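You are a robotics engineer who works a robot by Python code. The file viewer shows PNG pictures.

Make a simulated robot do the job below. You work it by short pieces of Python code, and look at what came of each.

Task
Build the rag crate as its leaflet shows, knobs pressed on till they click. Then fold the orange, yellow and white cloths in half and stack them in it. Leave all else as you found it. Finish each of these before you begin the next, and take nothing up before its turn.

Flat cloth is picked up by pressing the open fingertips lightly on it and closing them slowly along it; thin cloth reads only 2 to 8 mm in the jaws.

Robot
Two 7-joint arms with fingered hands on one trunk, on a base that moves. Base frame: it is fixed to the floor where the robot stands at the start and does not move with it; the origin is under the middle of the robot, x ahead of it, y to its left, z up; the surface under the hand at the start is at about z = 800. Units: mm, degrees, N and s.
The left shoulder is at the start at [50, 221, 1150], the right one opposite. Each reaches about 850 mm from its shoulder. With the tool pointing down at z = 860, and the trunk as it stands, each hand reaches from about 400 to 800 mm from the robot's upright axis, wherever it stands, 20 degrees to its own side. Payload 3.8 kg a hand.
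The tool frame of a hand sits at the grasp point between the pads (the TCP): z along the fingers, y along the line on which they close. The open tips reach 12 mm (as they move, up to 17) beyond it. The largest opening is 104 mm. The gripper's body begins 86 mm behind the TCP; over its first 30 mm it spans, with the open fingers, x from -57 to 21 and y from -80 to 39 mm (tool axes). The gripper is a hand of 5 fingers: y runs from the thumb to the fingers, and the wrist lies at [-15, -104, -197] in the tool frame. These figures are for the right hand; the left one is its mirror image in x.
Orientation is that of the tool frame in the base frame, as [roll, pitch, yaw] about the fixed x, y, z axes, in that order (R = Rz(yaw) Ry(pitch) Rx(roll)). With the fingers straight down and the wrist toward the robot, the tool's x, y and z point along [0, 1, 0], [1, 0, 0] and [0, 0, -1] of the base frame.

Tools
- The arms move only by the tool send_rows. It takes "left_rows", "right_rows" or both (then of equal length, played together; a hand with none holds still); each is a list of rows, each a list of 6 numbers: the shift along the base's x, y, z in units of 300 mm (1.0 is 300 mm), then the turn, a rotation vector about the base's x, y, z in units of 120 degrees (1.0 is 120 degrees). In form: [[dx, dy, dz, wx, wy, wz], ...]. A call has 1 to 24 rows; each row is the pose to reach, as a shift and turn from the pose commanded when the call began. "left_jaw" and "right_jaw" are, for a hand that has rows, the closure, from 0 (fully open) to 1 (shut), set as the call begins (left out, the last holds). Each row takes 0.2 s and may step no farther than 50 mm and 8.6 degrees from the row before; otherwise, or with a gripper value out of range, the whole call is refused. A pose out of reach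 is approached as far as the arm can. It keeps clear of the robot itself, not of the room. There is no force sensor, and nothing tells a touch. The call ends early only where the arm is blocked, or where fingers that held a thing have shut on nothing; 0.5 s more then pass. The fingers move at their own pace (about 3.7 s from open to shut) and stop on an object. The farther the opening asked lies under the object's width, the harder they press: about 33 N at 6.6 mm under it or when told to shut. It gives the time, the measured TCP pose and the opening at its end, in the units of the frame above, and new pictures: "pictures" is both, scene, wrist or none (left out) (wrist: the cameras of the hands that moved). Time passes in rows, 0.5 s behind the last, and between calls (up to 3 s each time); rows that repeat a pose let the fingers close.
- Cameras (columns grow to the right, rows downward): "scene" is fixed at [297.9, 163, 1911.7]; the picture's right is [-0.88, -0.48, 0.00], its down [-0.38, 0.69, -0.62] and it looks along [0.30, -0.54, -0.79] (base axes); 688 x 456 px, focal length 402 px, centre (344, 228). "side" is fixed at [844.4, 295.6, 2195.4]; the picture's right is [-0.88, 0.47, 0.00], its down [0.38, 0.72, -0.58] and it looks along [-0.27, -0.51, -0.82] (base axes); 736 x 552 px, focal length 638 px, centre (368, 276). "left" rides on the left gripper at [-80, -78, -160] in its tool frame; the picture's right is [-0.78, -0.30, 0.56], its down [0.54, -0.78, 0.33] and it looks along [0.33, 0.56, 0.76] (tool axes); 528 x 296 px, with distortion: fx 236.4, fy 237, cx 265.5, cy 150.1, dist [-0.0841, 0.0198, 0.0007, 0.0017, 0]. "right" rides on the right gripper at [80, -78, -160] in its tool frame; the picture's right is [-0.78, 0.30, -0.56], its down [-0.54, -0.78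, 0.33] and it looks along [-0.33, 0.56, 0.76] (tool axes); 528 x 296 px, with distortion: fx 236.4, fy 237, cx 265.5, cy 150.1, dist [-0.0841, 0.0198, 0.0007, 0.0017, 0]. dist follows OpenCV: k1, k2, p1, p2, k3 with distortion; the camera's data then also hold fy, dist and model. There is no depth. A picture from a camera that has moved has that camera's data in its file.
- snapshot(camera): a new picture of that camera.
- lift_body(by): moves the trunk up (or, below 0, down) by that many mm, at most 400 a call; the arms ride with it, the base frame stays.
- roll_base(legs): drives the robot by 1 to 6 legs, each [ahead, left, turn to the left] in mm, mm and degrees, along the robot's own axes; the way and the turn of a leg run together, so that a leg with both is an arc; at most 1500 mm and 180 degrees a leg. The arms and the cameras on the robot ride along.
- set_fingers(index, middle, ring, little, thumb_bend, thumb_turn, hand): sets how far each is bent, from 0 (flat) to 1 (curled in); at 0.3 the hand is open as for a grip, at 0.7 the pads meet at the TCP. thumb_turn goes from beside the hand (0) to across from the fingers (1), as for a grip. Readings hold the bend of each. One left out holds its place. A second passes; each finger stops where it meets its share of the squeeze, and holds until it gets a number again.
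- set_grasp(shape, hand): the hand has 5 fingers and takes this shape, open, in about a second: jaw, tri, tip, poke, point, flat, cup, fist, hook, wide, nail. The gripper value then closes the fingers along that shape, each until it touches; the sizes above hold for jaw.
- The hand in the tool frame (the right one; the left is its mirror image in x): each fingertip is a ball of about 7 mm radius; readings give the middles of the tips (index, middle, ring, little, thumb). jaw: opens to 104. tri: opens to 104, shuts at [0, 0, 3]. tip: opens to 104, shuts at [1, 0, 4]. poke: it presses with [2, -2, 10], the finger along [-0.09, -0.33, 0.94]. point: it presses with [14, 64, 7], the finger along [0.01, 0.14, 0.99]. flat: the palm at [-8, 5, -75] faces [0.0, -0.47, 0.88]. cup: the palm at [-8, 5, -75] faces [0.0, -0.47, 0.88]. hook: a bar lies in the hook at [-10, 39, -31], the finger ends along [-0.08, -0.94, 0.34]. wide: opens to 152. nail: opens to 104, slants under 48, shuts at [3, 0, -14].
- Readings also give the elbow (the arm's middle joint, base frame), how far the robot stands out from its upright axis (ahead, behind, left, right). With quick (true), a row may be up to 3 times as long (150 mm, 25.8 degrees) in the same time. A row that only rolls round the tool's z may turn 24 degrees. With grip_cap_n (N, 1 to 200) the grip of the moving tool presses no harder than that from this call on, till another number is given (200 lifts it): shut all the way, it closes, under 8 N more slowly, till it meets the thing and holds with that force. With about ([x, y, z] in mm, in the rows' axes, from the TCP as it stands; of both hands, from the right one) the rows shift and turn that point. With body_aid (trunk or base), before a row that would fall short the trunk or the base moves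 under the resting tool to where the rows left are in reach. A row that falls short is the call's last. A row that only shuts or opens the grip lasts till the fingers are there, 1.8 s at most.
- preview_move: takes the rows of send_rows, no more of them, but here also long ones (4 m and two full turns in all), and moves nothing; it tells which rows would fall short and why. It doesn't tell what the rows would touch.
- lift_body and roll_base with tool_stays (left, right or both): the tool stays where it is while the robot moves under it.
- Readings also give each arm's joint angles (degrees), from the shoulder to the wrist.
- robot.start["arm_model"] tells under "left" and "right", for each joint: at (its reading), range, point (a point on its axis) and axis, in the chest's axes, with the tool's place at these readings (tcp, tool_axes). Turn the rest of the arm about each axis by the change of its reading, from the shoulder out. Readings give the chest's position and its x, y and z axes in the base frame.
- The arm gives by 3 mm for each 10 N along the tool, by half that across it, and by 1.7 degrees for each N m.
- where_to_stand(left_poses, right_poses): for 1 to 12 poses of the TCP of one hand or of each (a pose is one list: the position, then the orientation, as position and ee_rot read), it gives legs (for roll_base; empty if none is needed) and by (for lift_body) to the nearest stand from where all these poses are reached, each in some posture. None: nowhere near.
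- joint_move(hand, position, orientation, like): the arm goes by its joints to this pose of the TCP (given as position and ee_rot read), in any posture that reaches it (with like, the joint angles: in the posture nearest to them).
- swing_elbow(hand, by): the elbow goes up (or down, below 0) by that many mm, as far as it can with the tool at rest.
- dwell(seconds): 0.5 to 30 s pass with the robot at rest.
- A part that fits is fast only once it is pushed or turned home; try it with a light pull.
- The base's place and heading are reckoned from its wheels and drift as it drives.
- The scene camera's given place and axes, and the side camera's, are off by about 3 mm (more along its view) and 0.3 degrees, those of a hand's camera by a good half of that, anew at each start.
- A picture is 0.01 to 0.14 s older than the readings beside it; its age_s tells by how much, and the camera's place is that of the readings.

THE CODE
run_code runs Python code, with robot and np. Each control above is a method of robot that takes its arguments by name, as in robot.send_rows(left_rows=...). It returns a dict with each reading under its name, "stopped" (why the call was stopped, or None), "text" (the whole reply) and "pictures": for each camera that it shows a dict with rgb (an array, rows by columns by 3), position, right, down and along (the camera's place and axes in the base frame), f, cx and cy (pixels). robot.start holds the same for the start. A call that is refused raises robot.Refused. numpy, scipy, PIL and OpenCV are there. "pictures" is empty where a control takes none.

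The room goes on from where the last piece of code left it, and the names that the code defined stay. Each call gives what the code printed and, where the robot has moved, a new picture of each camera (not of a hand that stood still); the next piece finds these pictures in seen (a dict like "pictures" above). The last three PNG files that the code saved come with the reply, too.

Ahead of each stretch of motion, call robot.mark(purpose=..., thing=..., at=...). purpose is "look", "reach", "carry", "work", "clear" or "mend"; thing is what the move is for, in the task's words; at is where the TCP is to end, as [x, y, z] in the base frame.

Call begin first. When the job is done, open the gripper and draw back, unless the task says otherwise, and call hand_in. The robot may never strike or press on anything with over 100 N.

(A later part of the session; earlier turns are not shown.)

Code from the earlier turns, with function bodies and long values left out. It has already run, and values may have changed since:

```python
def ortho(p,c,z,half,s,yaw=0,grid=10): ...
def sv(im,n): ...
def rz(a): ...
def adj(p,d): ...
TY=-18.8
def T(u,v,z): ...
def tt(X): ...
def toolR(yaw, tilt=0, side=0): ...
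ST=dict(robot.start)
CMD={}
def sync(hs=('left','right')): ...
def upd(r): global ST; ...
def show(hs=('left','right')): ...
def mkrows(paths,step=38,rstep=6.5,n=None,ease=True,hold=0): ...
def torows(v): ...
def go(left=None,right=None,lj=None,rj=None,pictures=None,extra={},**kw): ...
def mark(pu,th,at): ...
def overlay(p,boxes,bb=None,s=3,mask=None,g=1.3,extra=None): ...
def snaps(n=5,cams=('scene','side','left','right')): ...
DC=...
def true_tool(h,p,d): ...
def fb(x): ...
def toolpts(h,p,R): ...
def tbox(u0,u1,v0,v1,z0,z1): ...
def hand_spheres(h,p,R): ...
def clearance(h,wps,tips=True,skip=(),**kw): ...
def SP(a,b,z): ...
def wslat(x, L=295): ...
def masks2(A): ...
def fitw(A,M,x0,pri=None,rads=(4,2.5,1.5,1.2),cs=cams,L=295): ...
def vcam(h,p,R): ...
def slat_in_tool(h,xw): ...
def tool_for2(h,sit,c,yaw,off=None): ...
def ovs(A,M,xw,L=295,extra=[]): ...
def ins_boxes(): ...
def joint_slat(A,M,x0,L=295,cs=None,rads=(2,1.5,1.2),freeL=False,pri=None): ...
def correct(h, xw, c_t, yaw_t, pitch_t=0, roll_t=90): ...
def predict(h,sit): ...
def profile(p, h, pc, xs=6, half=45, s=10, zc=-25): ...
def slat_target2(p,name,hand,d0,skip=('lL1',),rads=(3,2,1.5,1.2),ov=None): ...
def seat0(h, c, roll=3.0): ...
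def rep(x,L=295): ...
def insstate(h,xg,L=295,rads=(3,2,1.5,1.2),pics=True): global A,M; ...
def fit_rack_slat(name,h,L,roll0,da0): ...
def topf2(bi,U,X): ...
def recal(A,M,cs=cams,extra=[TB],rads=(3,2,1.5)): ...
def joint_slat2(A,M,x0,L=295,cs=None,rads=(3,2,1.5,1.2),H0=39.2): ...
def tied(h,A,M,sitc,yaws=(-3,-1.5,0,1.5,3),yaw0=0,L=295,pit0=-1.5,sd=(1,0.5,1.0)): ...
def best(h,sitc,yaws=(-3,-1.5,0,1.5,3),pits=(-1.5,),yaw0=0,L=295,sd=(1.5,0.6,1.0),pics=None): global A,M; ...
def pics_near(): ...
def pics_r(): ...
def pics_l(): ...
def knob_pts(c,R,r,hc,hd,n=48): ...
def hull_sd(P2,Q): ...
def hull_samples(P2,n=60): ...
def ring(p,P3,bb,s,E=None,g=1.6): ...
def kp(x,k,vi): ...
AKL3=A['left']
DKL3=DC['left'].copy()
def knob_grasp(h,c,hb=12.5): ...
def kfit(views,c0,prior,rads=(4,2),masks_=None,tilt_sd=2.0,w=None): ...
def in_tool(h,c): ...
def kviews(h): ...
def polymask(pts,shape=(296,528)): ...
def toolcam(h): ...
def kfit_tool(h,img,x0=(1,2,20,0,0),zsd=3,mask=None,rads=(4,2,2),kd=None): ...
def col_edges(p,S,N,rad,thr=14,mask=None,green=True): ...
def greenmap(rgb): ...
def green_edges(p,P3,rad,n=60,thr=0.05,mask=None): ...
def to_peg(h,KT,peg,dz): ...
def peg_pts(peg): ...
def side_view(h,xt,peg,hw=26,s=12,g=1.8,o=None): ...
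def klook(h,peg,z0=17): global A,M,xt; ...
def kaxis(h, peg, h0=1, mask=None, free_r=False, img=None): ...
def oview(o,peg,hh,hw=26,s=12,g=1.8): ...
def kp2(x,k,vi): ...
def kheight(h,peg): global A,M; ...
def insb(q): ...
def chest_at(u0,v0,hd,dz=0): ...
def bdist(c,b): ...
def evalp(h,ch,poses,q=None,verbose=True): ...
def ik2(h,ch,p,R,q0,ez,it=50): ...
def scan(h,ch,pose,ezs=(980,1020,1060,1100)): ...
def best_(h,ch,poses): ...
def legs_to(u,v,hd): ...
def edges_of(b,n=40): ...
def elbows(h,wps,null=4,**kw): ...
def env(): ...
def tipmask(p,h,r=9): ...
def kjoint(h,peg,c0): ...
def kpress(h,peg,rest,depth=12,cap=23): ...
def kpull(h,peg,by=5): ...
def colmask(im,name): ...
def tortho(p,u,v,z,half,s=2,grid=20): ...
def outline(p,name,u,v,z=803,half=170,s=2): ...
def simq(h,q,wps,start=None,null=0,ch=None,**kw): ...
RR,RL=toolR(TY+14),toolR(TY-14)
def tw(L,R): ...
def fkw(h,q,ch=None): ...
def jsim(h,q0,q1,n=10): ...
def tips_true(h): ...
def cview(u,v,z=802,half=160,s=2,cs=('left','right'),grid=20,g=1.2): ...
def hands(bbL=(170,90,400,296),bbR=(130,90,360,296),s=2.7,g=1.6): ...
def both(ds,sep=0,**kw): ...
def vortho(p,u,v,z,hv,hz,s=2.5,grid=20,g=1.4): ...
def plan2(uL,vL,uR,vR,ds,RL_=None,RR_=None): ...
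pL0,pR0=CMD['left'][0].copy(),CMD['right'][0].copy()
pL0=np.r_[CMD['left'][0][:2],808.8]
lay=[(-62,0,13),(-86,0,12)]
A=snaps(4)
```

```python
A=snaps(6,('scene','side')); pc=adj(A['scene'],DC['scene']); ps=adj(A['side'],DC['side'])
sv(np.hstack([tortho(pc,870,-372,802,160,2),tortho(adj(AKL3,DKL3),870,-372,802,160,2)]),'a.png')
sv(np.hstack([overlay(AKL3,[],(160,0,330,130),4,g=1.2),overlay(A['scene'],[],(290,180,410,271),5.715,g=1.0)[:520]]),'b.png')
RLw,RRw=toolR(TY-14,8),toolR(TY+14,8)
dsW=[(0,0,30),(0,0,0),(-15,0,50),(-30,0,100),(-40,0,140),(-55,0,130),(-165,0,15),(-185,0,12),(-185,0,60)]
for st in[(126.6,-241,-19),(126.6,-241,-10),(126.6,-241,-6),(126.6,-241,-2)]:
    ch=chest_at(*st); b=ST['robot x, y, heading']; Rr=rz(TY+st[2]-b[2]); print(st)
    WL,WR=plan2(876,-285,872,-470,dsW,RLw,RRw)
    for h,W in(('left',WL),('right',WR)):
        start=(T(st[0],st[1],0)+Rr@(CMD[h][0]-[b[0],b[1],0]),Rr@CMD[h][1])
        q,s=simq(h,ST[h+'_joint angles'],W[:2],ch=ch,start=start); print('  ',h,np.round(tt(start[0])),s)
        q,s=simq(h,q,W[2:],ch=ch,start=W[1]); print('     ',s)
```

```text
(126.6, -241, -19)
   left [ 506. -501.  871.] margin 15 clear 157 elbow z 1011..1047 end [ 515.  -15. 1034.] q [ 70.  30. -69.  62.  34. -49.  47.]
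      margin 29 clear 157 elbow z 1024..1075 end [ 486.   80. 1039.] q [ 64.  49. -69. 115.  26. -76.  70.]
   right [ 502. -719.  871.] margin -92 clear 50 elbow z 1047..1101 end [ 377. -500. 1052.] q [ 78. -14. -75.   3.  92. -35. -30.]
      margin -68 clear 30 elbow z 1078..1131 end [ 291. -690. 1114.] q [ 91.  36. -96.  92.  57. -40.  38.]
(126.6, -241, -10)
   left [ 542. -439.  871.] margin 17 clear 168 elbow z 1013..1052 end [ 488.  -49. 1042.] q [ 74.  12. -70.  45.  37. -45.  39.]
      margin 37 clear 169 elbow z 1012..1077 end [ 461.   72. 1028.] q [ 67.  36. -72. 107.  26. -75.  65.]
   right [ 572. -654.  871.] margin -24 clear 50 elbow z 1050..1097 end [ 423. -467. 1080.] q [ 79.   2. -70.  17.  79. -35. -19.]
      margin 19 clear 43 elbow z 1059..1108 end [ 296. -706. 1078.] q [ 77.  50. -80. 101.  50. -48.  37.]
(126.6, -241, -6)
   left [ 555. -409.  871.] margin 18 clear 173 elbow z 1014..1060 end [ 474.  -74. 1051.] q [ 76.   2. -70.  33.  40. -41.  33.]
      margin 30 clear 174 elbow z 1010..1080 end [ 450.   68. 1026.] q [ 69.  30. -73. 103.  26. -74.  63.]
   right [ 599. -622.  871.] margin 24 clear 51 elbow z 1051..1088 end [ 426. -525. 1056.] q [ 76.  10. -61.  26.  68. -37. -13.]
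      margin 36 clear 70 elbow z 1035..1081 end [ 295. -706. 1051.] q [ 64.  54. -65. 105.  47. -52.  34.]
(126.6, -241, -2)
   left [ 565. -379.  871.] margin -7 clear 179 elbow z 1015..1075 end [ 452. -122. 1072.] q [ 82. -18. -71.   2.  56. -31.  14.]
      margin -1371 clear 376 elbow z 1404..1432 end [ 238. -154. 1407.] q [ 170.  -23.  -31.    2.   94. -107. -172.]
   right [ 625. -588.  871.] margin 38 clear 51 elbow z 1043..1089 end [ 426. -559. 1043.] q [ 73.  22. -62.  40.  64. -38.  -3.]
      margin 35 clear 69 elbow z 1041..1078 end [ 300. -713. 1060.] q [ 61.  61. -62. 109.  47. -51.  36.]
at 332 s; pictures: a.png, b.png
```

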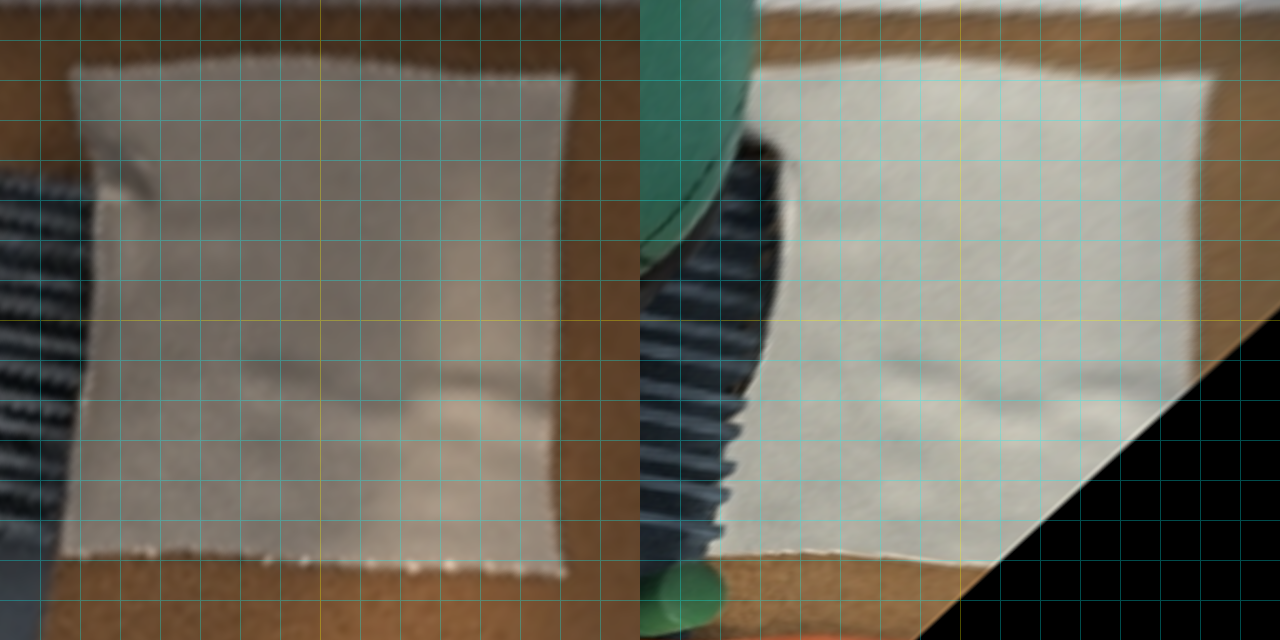

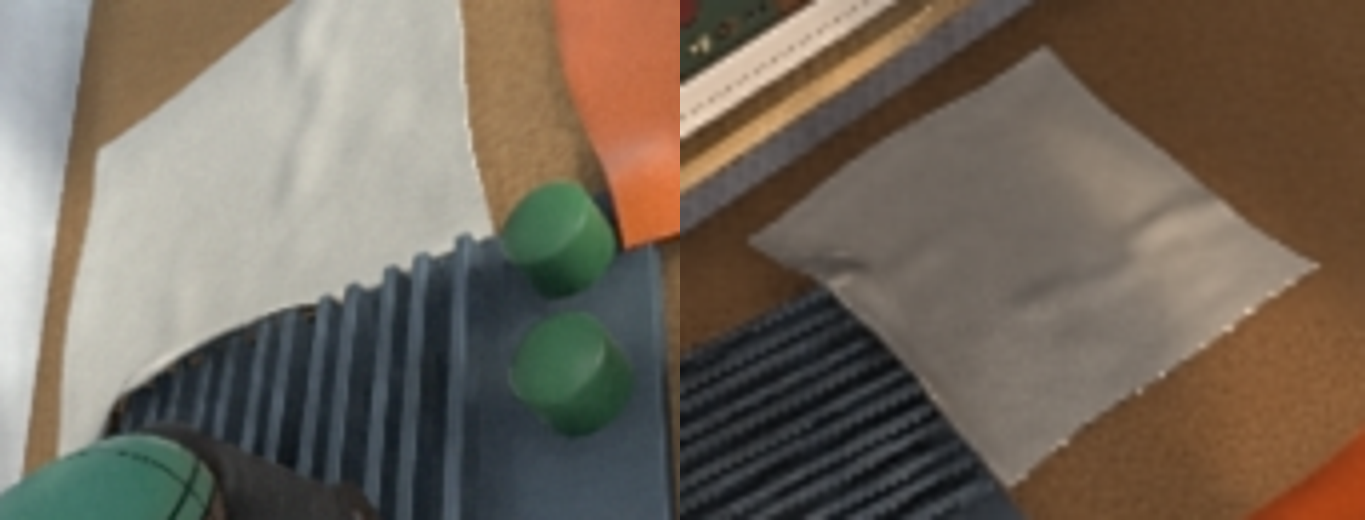

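```python
b=ST['robot x, y, heading']
ims=[ortho(ps,np.r_[b[:2],0],z,400,0.8,yaw=b[2],grid=100) for z in(150,300)]
sv(np.hstack(ims),'a.png')
dsW=[(0,0,30),(0,0,0),(-15,0,50),(-35,0,100),(-45,0,145),(-58,0,135),(-165,0,20),(-200,0,12),(-200,0,60)]
for st in[(126.6,-241,-6),(145,-245,-7),(155,-245,-7),(150,-270,-4),(145,-290,-2)]:
    ch=chest_at(*st); Rr=rz(TY+st[2]-b[2]); print(st)
    WL,WR=plan2(879,-270,868,-468,dsW)
    for h,W in(('left',WL),('right',WR)):
        start=(T(st[0],st[1],0)+Rr@(CMD[h][0]-[b[0],b[1],0]),Rr@CMD[h][1])
        q,s=simq(h,ST[h+'_joint angles'],W[:2],ch=ch,start=start); print('  ',h,np.round(tt(start[0])),s)
        q,s=simq(h,q,W[2:],ch=ch,start=W[1]); print('     ',s)
```

```text
(126.6, -241, -6)
   left [ 555. -409.  871.] margin -10 clear 154 elbow z 1014..1098 end [ 469. -128. 1083.] q [ 80.  -1. -73.  24.  53. -46.  23.]
      margin 20 clear 155 elbow z 1038..1112 end [ 459.   76. 1056.] q [ 76.  32. -78. 102.  39. -75.  62.]
   right [ 599. -622.  871.] margin -22 clear 52 elbow z 1057..1112 end [ 441. -462. 1089.] q [ 81.   6. -70.  17.  76. -44. -14.]
      margin -1295 clear 125 elbow z 1093..1413 end [ 231. -339. 1401.] q [ 170.  -23.  -54.    2.   87. -114. -172.]
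(145, -245, -7)
   left [ 570. -421.  871.] margin 17 clear 145 elbow z 1014..1063 end [ 499.  -68. 1054.] q [ 77.   5. -67.  36.  45. -50.  27.]
      margin 32 clear 149 elbow z 1011..1089 end [ 467.   76. 1027.] q [ 68.  34. -70. 107.  35. -80.  60.]
   right [ 611. -634.  871.] margin 20 clear 51 elbow z 1056..1088 end [ 447. -516. 1068.] q [ 79.   7. -63.  22.  67. -45. -11.]
      margin 33 clear 55 elbow z 1040..1097 end [ 312. -711. 1057.] q [ 66.  54. -66. 108.  53. -61.  34.]
(155, -245, -7)
   left [ 580. -421.  871.] margin 17 clear 141 elbow z 1013..1058 end [ 508.  -51. 1047.] q [ 75.   9. -68.  43.  44. -52.  31.]
      margin 34 clear 146 elbow z 1010..1086 end [ 475.   79. 1026.] q [ 67.  34. -70. 109.  34. -81.  62.]
   right [ 621. -634.  871.] margin 32 clear 51 elbow z 1055..1088 end [ 447. -545. 1056.] q [ 77.  13. -64.  34.  64. -47.  -4.]
      margin 33 clear 59 elbow z 1040..1093 end [ 315. -715. 1057.] q [ 65.  55. -65. 111.  52. -62.  34.]
(150, -270, -4)
   left [ 584. -423.  871.] margin 18 clear 147 elbow z 1014..1063 end [ 493.  -77. 1053.] q [ 77.   5. -67.  36.  47. -50.  25.]
      margin 32 clear 152 elbow z 1011..1089 end [ 453.   70. 1028.] q [ 67.  34. -70. 108.  36. -79.  58.]
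   right [ 636. -634.  871.] margin 38 clear 52 elbow z 1051..1087 end [ 450. -573. 1051.] q [ 75.  17. -65.  40.  61. -48.   3.]
      margin 31 clear 57 elbow z 1040..1091 end [ 331. -733. 1056.] q [ 64.  56. -65. 113.  50. -63.  39.]
(145, -290, -2)
   left [ 584. -428.  871.] margin 18 clear 152 elbow z 1014..1068 end [ 482. -102. 1060.] q [ 78.   2. -66.  30.  49. -48.  19.]
      margin 29 clear 157 elbow z 1013..1091 end [ 436.   63. 1029.] q [ 68.  35. -70. 107.  37. -77.  56.]
   right [ 643. -637.  871.] margin 40 clear 52 elbow z 1049..1088 end [ 454. -588. 1049.] q [ 75.  18. -65.  42.  59. -48.   7.]
      margin 31 clear 53 elbow z 1039..1090 end [ 343. -745. 1055.] q [ 64.  55. -65. 113.  48. -65.  42.]
at 332 s; pictures: a.png
```

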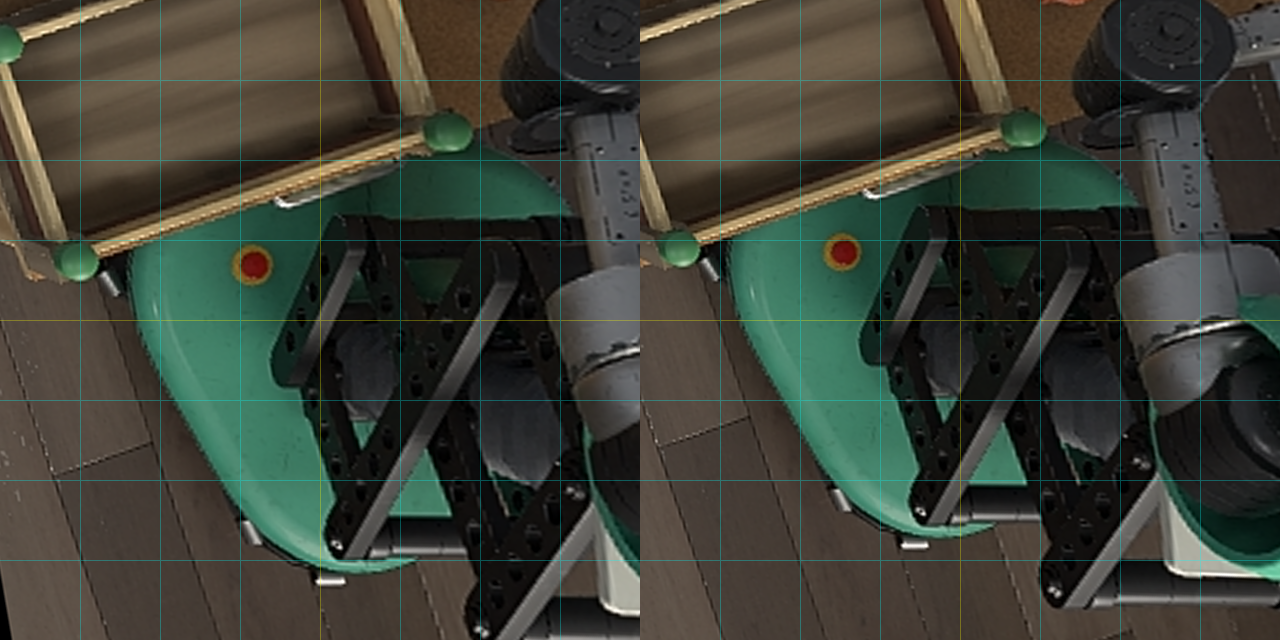

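```python
mark('reach','white cloth',T(879,-270,845))
L=legs_to(150,-251,-6); print(L)
r=upd(robot.roll_base(legs=L)); print(r['stopped']); sync(); show()
b=ST['robot x, y, heading']; print(tt(np.r_[b[:2],0]),b[2]-TY)
WL=[(T(760,-320,872),RL),(T(860,-278,858),RL),(T(877,-272,845),RL)]; WR=[(T(770,-530,872),RR),(T(852,-478,855),RR),(T(868,-468,835),RR)]
for h,W in(('left',WL),('right',WR)): print(h,simq(h,ST[h+'_joint angles'],W)[1]); clearance(h,W)
r=robot.preview_move(**{h+'_rows':torows(v) for h,v in mkrows({'left':WL,'right':WR}).items()}); print(r['text'][:300])
```

```text
[[25.028960178543326, -4.9136499853069955, 12.900000000000002]]
None
left pos [ 410.6 -582.9  871.2] tab [ 576.5 -419.5  871.2] rot [179.9, 0.1, 70.2] w 31.8 q [67.9, 3.2, -78.1, 99.2, 23.1, -103.0, 85.3] elb [ 476.7  -78.5 1007. ] cmd-meas [0. 0. 0.]
right pos [ 383.8 -799.2  871.2] tab [ 620.9 -632.9  871.2] rot [180.0, 0.1, 98.4] w 29.4 q [57.9, 79.4, -58.9, 105.1, 88.4, -47.3, -12.1] elb [ 216.9 -768.2 1110.1] cmd-meas [0. 0. 0.]
t 333.7 base [62.2, -287.9, -24.6] chest [68.2, -294.0, 1154.0] [0.8999, -0.4137, -0.1383] [-227.0, 230.0]
[ 151.7 -252.5    0. ] -5.800000000000001
left margin 16 clear 146 elbow z 1011..1063 end [ 501.  -57. 1063.] q [ 79.   8. -67.  42.  46. -55.  28.]
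left 11 rows; joint margin 16; near: {('tip', 'rack'): (3, 10)}
right margin 35 clear 45 elbow z 1056..1098 end [ 446. -556. 1064.] q [ 78.  15. -64.  37.  63. -50.  -1.]
right 10 rows; joint margin 35; near: {('tip', 'table'): (23, 9)}
every row is in reach
left fingertips at the last pose, as now bent (base frame): [[757.0, -559.0, 841.0], [767.0, -545.0, 841.0], [751.0, -515.0, 901.0], [756.0, -505.0, 907.0], [723.0, -527.0, 842.0]]
right fingertips at the last pose, as now bent (base frame): [[695.0, -716.0, 831.0], [693.0, -73
at 334 s; pictures: scene, right, left, side
```

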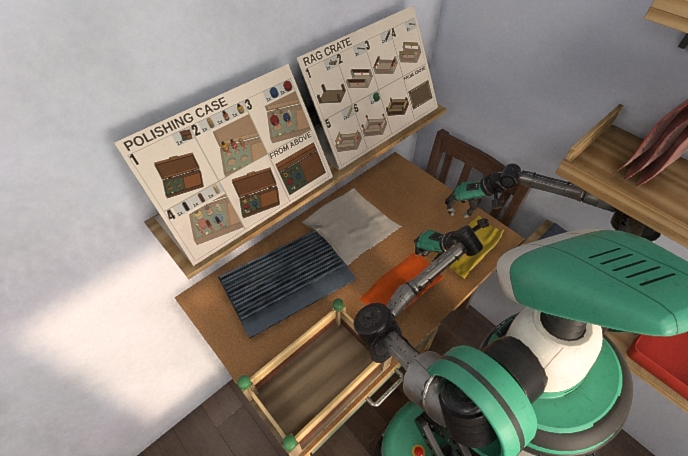

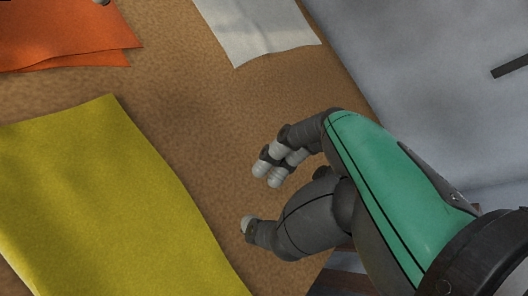

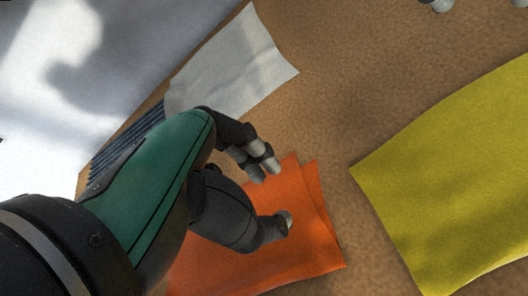

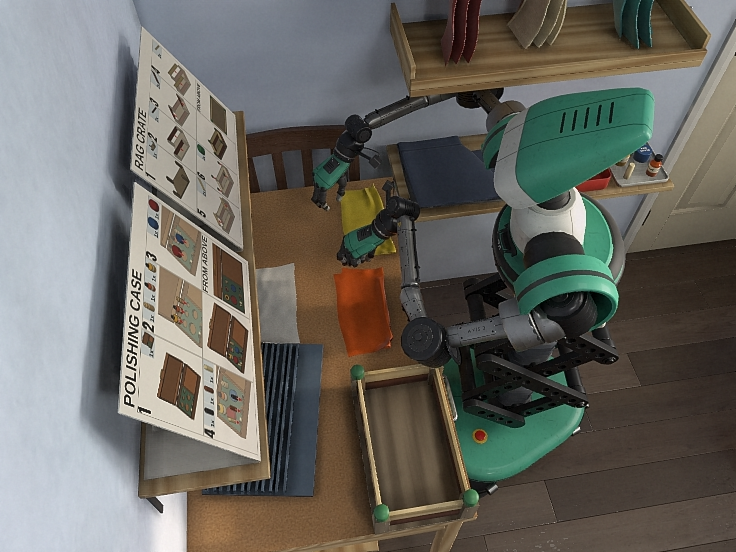

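```python
go(left=WL,right=WR,lj=1-42/104,rj=1-42/104); show()
A=snaps(5); sv(cview(870,-372,g=1.0),'a.png'); print([np.round(tt(t),1) for h in('left','right') for t in tips_true(h)])
sv(hands(g=1.1),'b.png')
```

```text
left pos [ 743.5 -540.7  844.7] tab [ 878.1 -272.2  844.7] rot [-179.8, -0.1, 57.2] w 41.6 q [78.6, 7.6, -66.3, 42.4, 45.4, -55.7, 28.0] elb [ 503.3  -56.8 1061.9] cmd-meas [-0.9  0.6  0.3]
right pos [ 672.5 -722.3  834.4] tab [ 869.4 -467.   834.4] rot [-179.9, 0.2, 85.2] w 39.6 q [78.0, 14.4, -62.4, 37.5, 61.3, -50.5, -1.2] elb [ 446.5 -554.6 1060.9] cmd-meas [-1.6 -0.5  0.6]
t 336.9 base [62.3, -287.9, -24.6] chest [70.2, -293.7, 1153.2] [0.8992, -0.4144, -0.1402] [-227.0, 230.0]
[array([ 904. , -291.6,  845.2]), array([ 908.5, -273.8,  844. ]), array([ 850.4, -268.3,  844.8]), array([ 891.1, -450.8,  828. ]), array([ 894.7, -467.9,  828.7]), array([ 837. , -472.5,  830. ])]
at 337 s; pictures: scene, right, left, side, a.png, b.png
```

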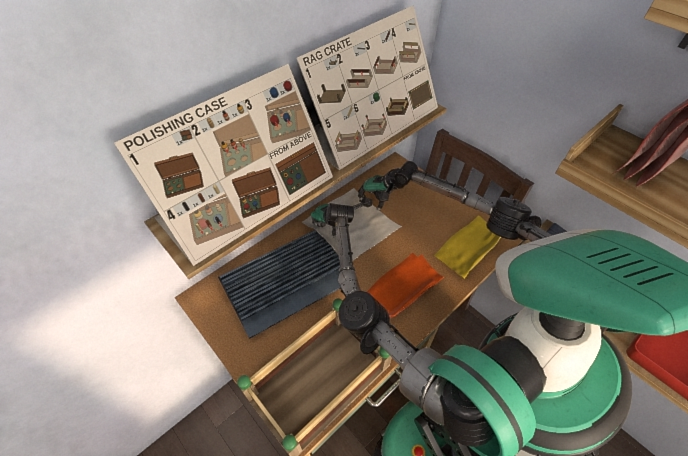

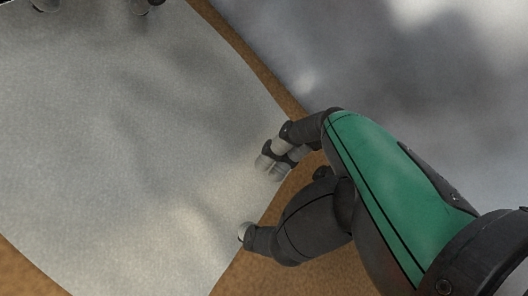

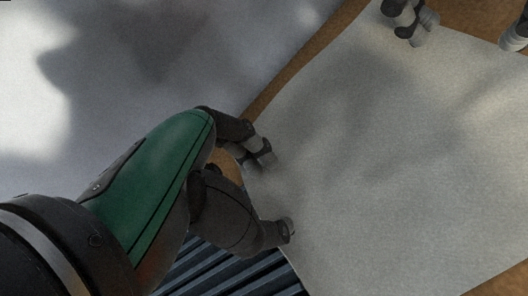

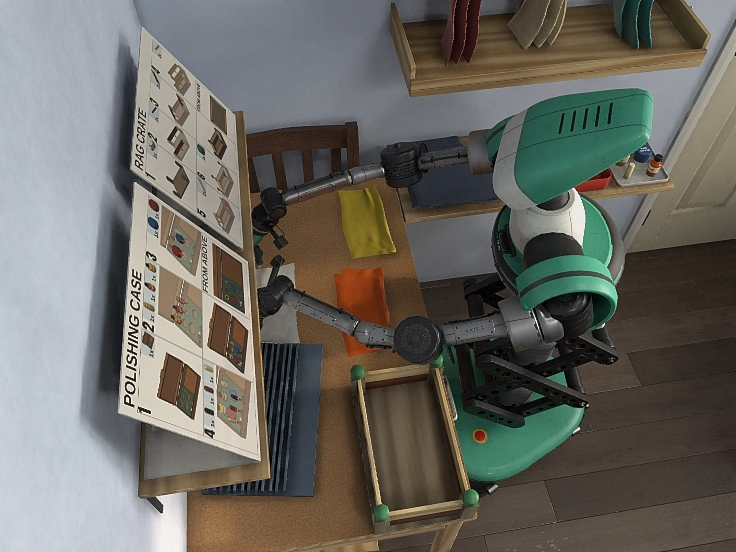

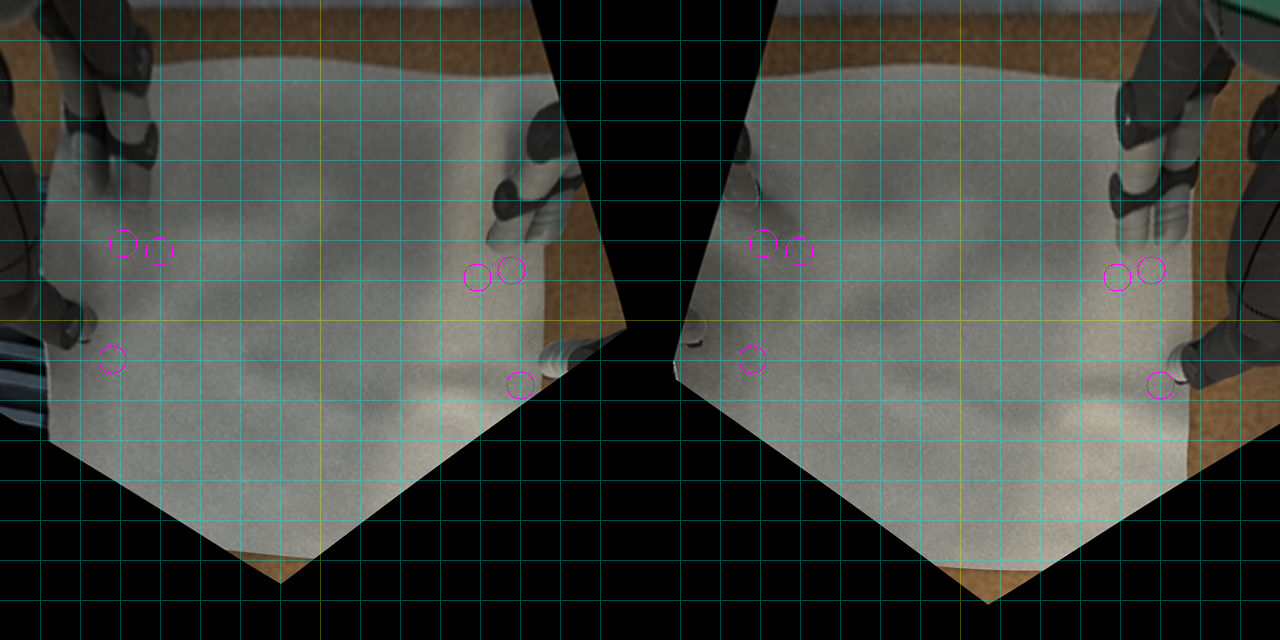

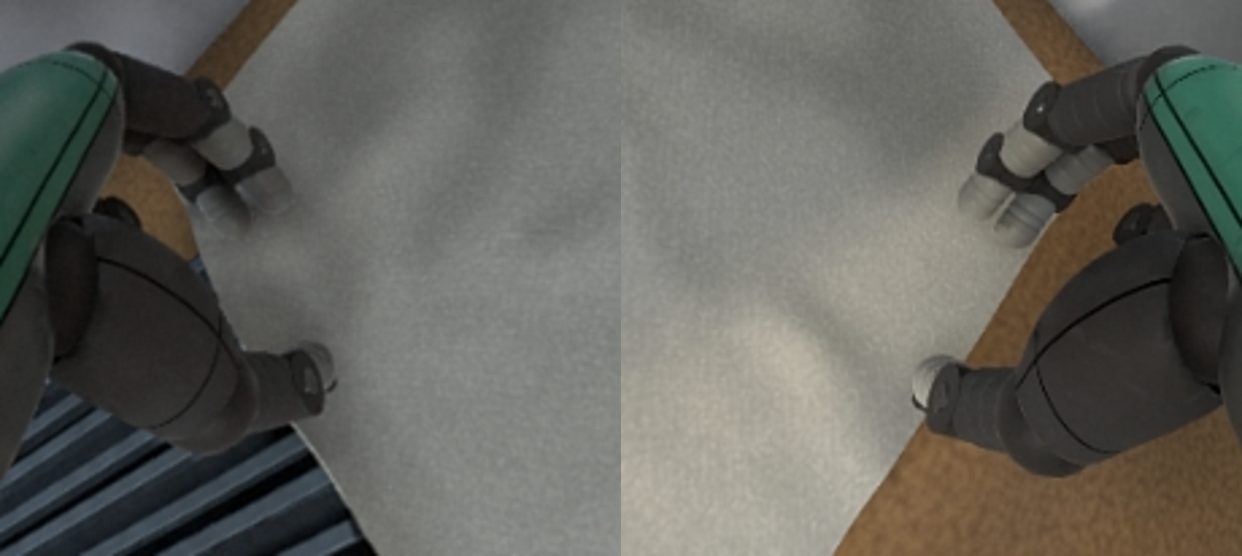

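```python
pL=np.r_[(CMD['left'][0]+T(-1.5,-5,0))[:2],807.6]; pR=np.r_[(CMD['right'][0]+T(.5,-2,0))[:2],809.0]
mark('reach','white cloth',pL)
go(left=[(pL+[0,0,22],RL),(pL,RL)],right=[(pR+[0,0,14],RR),(pR,RR)],n=4,ease=False); show(); print(ST['left_fingertips'],ST['right_fingertips'])
A=snaps(3); sv(hands(g=1.1),'b.png'); sv(cview(870,-372,g=1.0),'a.png')
```

```text
left pos [ 739.9 -544.7  808.7] tab [ 876.  -277.2  808.7] rot [-179.8, -0.1, 57.1] w 41.8 q [76.4, 4.4, -66.5, 36.4, 44.3, -51.0, 27.1] elb [ 498.   -72.7 1051.1] cmd-meas [-0.4  0.3 -1.1]
right pos [ 672.3 -723.6  810.5] tab [ 869.6 -468.3  810.5] rot [180.0, 0.2, 85.2] w 39.8 q [76.8, 12.0, -61.7, 32.3, 61.8, -47.4, -4.4] elb [ 447.7 -542.7 1054.9] cmd-meas [-1.6 -1.2 -1.5]
t 338.1 base [62.3, -287.9, -24.6] chest [69.5, -293.5, 1153.3] [0.8993, -0.4145, -0.1394] [-227.0, 230.0]
[[-9.1, 28.0, 3.0], [9.2, 28.0, 4.2], [25.2, -6.6, -55.6], [36.1, -7.2, -61.9], [0.4, -29.7, 3.0]] [[8.0, 28.1, 4.9], [-9.5, 27.3, 4.4], [-25.2, -6.6, -56.0], [-36.1, -8.5, -61.4], [-0.7, -29.2, 3.1]]
at 338 s; pictures: scene, right, left, side, b.png, a.png
```

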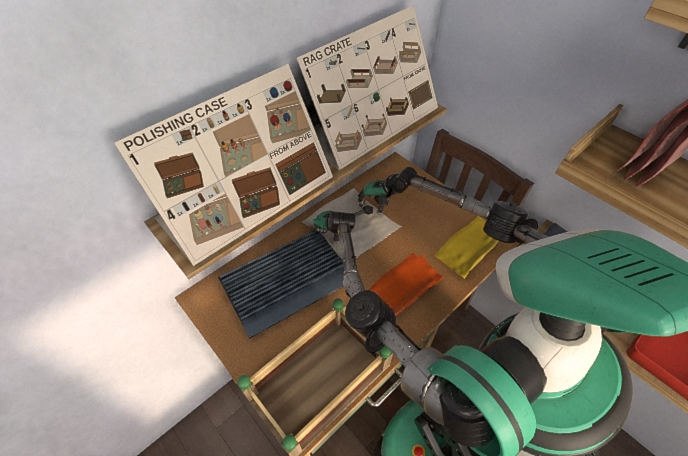

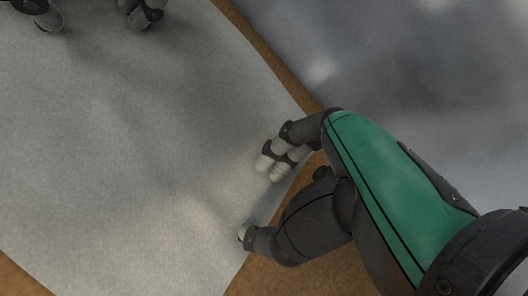

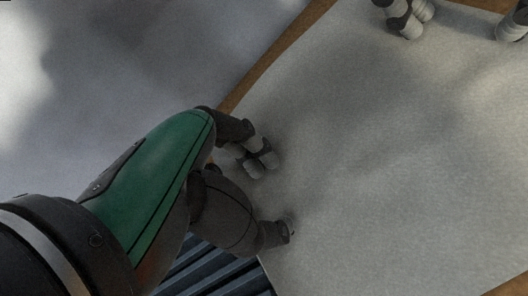

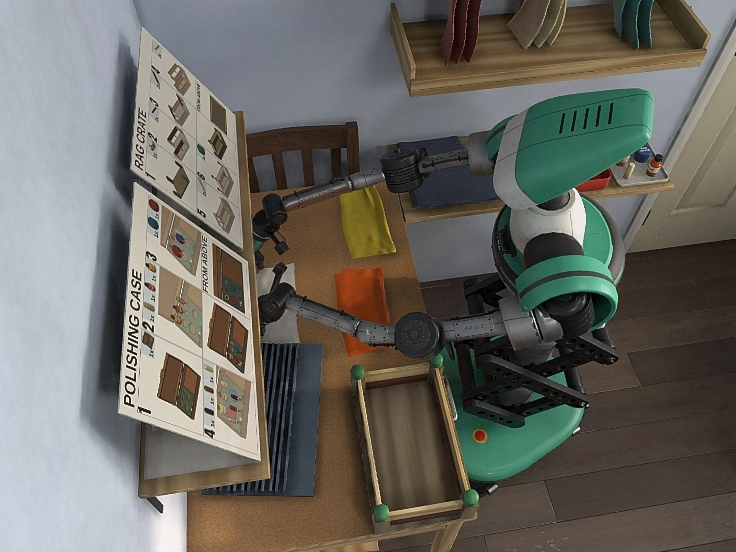

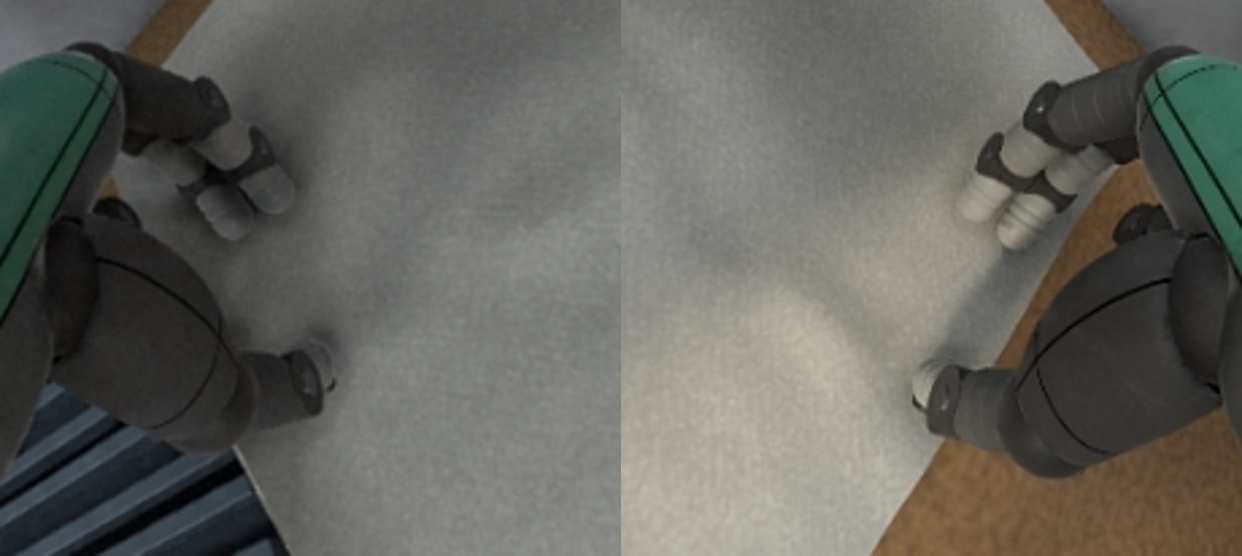

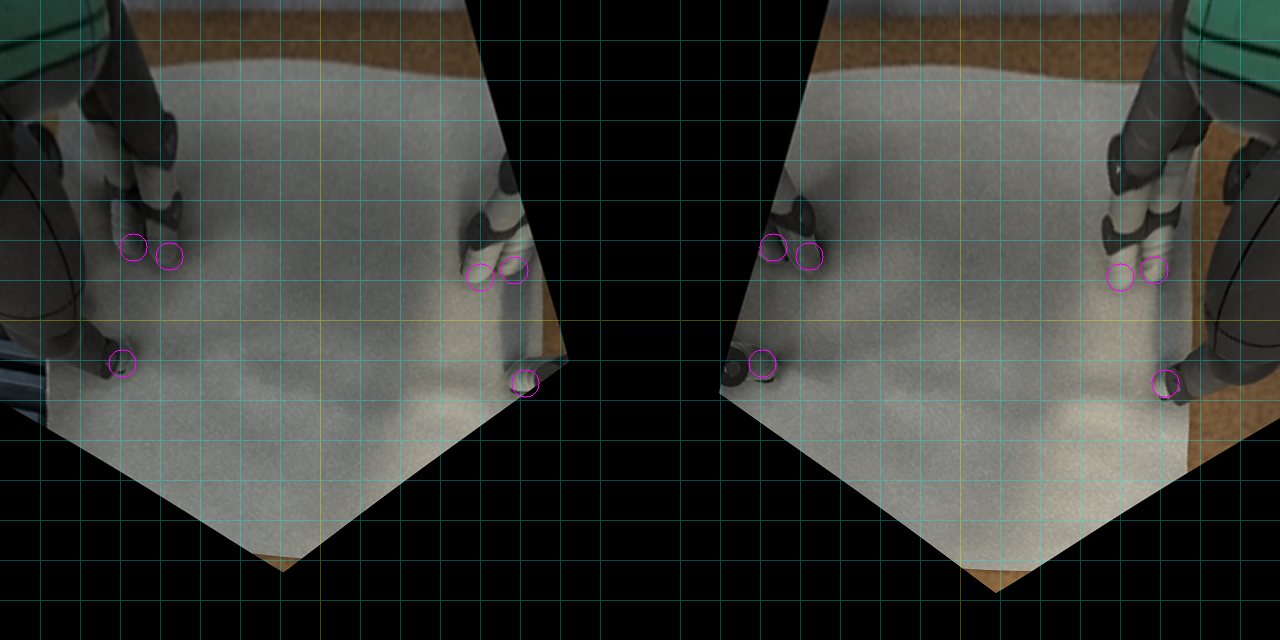

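```python
show()
print(pL,pR,tt(pL),tt(pR))
```

```text
left pos [ 739.9 -544.7  808.7] tab [ 876.  -277.2  808.7] rot [-179.8, -0.1, 57.1] w 41.8 q [76.4, 4.4, -66.5, 36.4, 44.3, -51.0, 27.1] elb [ 498.   -72.7 1051.1] cmd-meas [-0.4  0.3 -1.1]
right pos [ 672.3 -723.6  810.5] tab [ 869.6 -468.3  810.5] rot [180.0, 0.2, 85.2] w 39.8 q [76.8, 12.0, -61.7, 32.3, 61.8, -47.4, -4.4] elb [ 447.7 -542.7 1054.9] cmd-meas [-1.6 -1.2 -1.5]
t 338.1 base [62.3, -287.9, -24.6] chest [69.5, -293.5, 1153.3] [0.8993, -0.4145, -0.1394] [-227.0, 230.0]
[ 739.5 -544.4  807.6] [ 670.7 -724.8  809. ] [ 875.5 -277.   807.6] [ 868.5 -470.   809. ]
at 338 s; pictures: none, as the robot has not moved
```

```python
A=snaps(3)
sv(cview(870,-370,half=(170,190),s=1.8,cs=('left','right')),'a.png')
sv(cview(720,-400,half=(330,400),s=1.0,cs=('side','scene')),'b.png')
sv(hands(),'c.png')
ds=[(-15,0,50),(-35,-3,100),(-45,-10,148),(-58,-15,135),(-165,-20,20),(-200,-20,12)]
pL0,pR0=pL.copy(),pR.copy()
for h,p0,R_ in(('left',pL0,RL),('right',pR0,RR)):
    w=[(p0+T(*d),R_) for d in ds]
    print(simq(h,ST[h+'_joint angles'],w)[1]); clearance(h,w)
```

```text
margin 32 clear 152 elbow z 1003..1083 end [ 461.   51. 1003.] q [ 64.  28. -73. 102.  28. -77.  62.]
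left 11 rows; joint margin 32; near: {('tip', 'table'): (7, 10), ('tip', 'rack'): (9, 0), ('wrist', 'shelf'): (19, 2), ('w2', 'shelf'): (2, 3), ('palm', 'shelf'): (0, 4)}
margin 37 clear 65 elbow z 1035..1085 end [ 303. -720. 1037.] q [ 58.  56. -63. 107.  48. -56.  32.]
right 11 rows; joint margin 37; near: {('tip', 'table'): (8, 10), ('w2', 'shelf'): (8, 3), ('palm', 'shelf'): (2, 4)}
at 338 s; pictures: a.png, b.png, c.png
```

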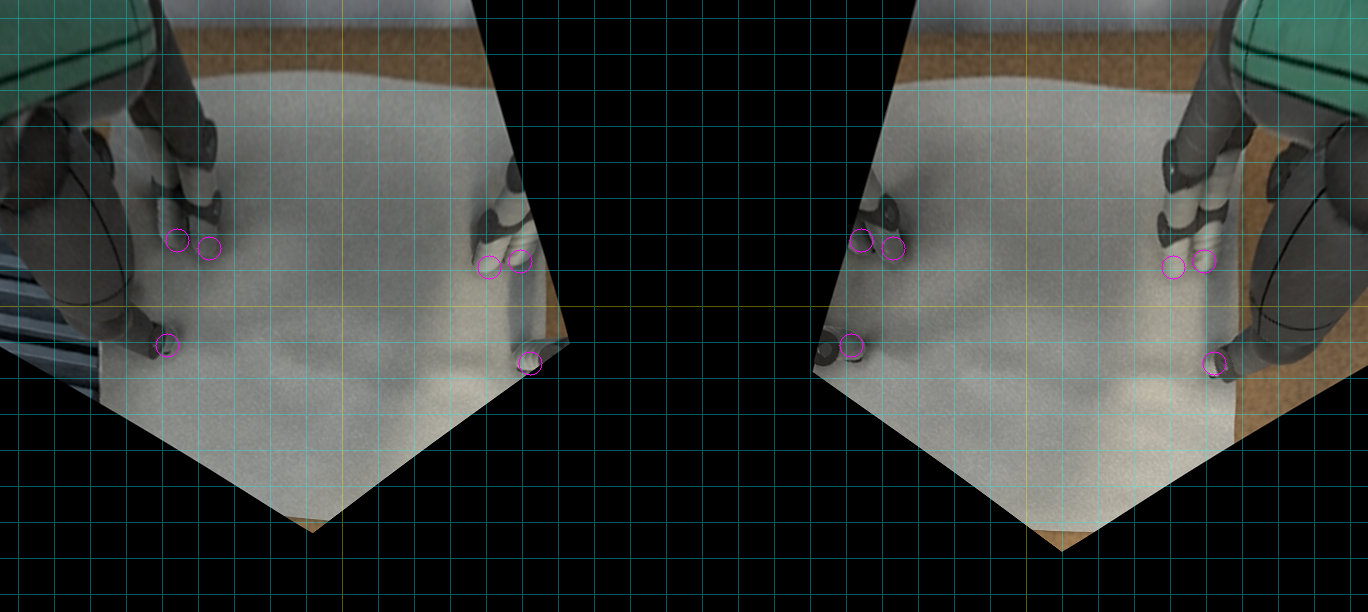

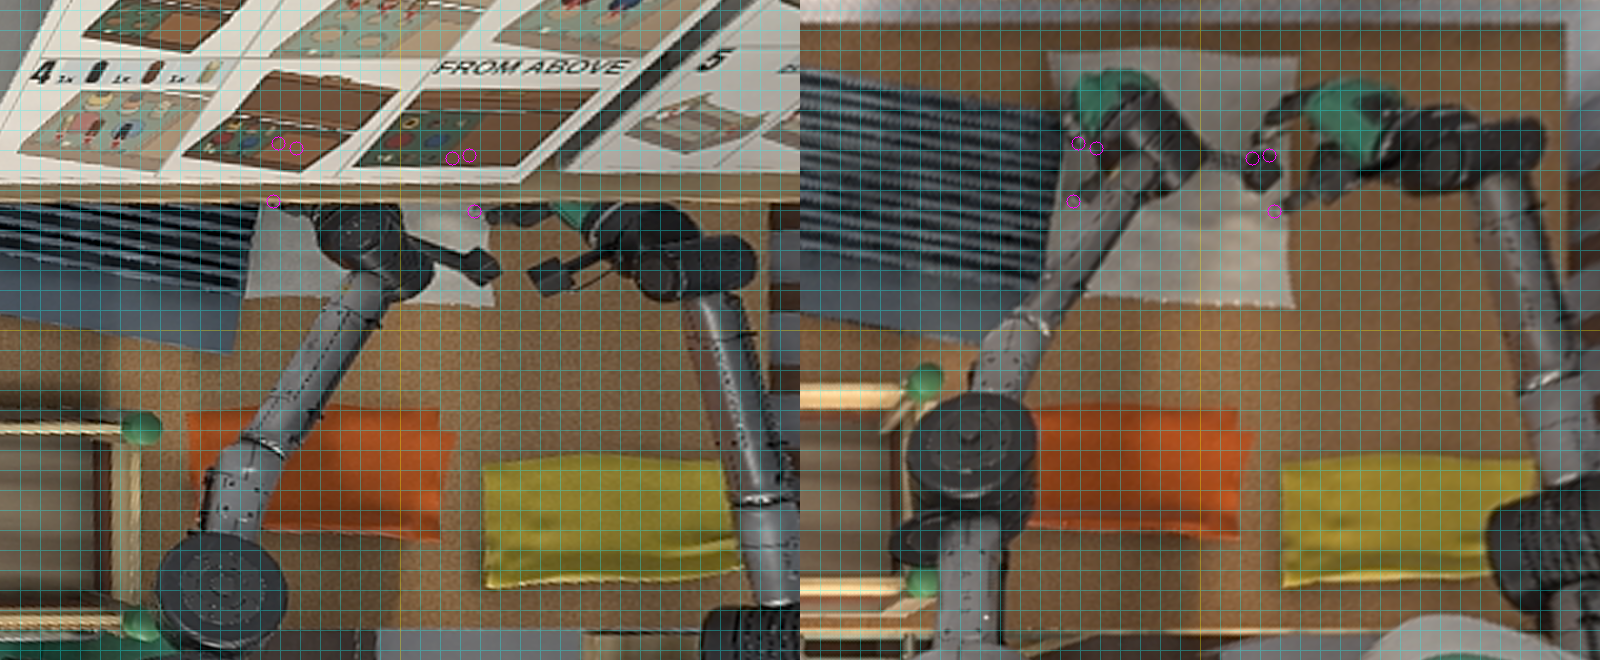

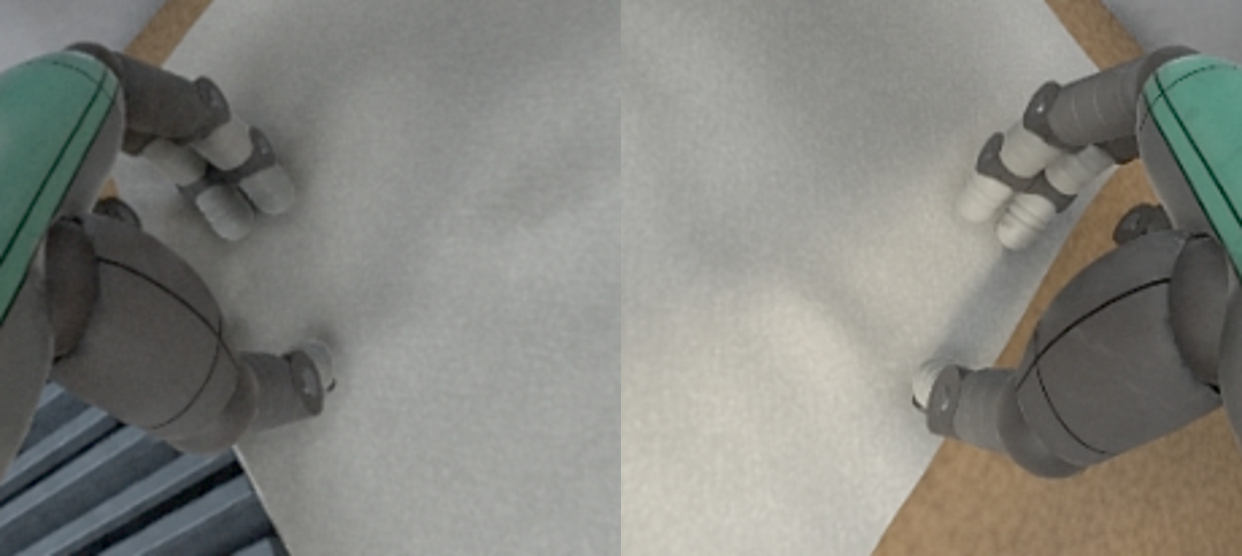

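```python
for ds in ([(-25,0,45),(-55,-3,100),(-70,-10,146),(-66,-15,130),(-170,-20,22),(-200,-20,12)],
           [(-25,0,45),(-52,-3,100),(-64,-10,143),(-56,-15,122),(-165,-20,20),(-198,-20,12)]):
  for h,p0,R_ in(('left',pL0,RL),('right',pR0,RR)):
    w=[(p0+T(*d),R_) for d in ds]
    print(simq(h,ST[h+'_joint angles'],w)[1]); clearance(h,w,step=15)
```

```text
margin 33 clear 159 elbow z 1003..1078 end [ 461.   50. 1003.] q [ 64.  28. -73. 102.  28. -77.  62.]
left 28 rows; joint margin 30; near: {('thumbmid', 'rack'): (14, 0), ('tip', 'table'): (4, 0), ('tip', 'rack'): (9, 0), ('w2', 'shelf'): (25, 10), ('palm', 'shelf'): (9, 12)}
margin 37 clear 63 elbow z 1036..1081 end [ 303. -720. 1038.] q [ 58.  56. -63. 107.  49. -56.  32.]
right 28 rows; joint margin 36; near: {('tip', 'table'): (4, 0), ('palm', 'shelf'): (13, 12)}
margin 33 clear 159 elbow z 1003..1078 end [ 461.   50. 1003.] q [ 64.  28. -73. 102.  28. -76.  62.]
left 28 rows; joint margin 30; near: {('thumbmid', 'rack'): (14, 0), ('tip', 'table'): (4, 0), ('tip', 'rack'): (9, 0), ('w2', 'shelf'): (19, 13), ('palm', 'shelf'): (8, 11)}
margin 38 clear 65 elbow z 1035..1081 end [ 304. -719. 1037.] q [ 58.  55. -63. 106.  49. -56.  32.]
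right 28 rows; joint margin 36; near: {('tip', 'table'): (4, 0), ('palm', 'shelf'): (11, 11), ('w2', 'shelf'): (25, 13)}
at 338 s; pictures: none, as the robot has not moved
```

```python
pL=pL+[0,0,-1.8]; pR=pR+[0,0,-1.1]
mark('reach','white cloth',pR)
go(left=[(pL,RL)],right=[(pR,RR)],n=1,ease=False)
show()
go(left=[(pL,RL)],right=[(pR,RR)],n=1,hold=4,ease=False,lj=1,rj=1,extra=dict(grip_cap_n=20))
show()
pL0,pR0=pL.copy(),pR.copy()
A=snaps(3)
sv(cview(870,-370,half=(170,190),s=1.8,cs=('left','right')),'a.png')
sv(hands(),'c.png')
```

```text
left pos [ 739.9 -544.8  808.6] tab [ 876.  -277.3  808.6] rot [-179.8, -0.1, 57.1] w 42.0 q [76.4, 4.2, -66.4, 36.0, 44.3, -50.8, 26.8] elb [ 497.3  -73.7 1051.3] cmd-meas [-0.4  0.4 -2.8]
right pos [ 672.2 -723.6  810. ] tab [ 869.5 -468.4  810. ] rot [179.9, 0.3, 85.2] w 43.6 q [76.7, 11.9, -61.7, 32.2, 61.7, -47.2, -4.4] elb [ 447.7 -542.7 1054.9] cmd-meas [-1.5 -1.2 -2.1]
t 338.8 base [62.3, -287.9, -24.6] chest [69.0, -293.4, 1153.3] [0.8994, -0.4145, -0.1389] [-227.0, 230.0]
left pos [ 739.4 -545.4  808.1] tab [ 875.7 -278.   808.1] rot [-179.8, 0.1, 57.1] w 0.0 q [76.4, 4.2, -66.5, 36.2, 44.3, -50.8, 27.0] elb [ 497.3  -73.7 1051.3] cmd-meas [ 0.1  1.  -2.3]
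right pos [ 673.  -721.9  810.5] tab [ 869.7 -466.5  810.5] rot [179.9, 0.2, 85.2] w 0.0 q [76.7, 11.8, -61.6, 32.2, 61.8, -47.2, -4.4] elb [ 448.7 -542.4 1054.9] cmd-meas [-2.3 -2.9 -2.6]
t 342.5 base [62.3, -287.9, -24.6] chest [69.1, -293.0, 1153.2] [0.8994, -0.4145, -0.1389] [-227.0, 230.0]
at 342 s; pictures: scene, right, left, side, a.png, c.png
```

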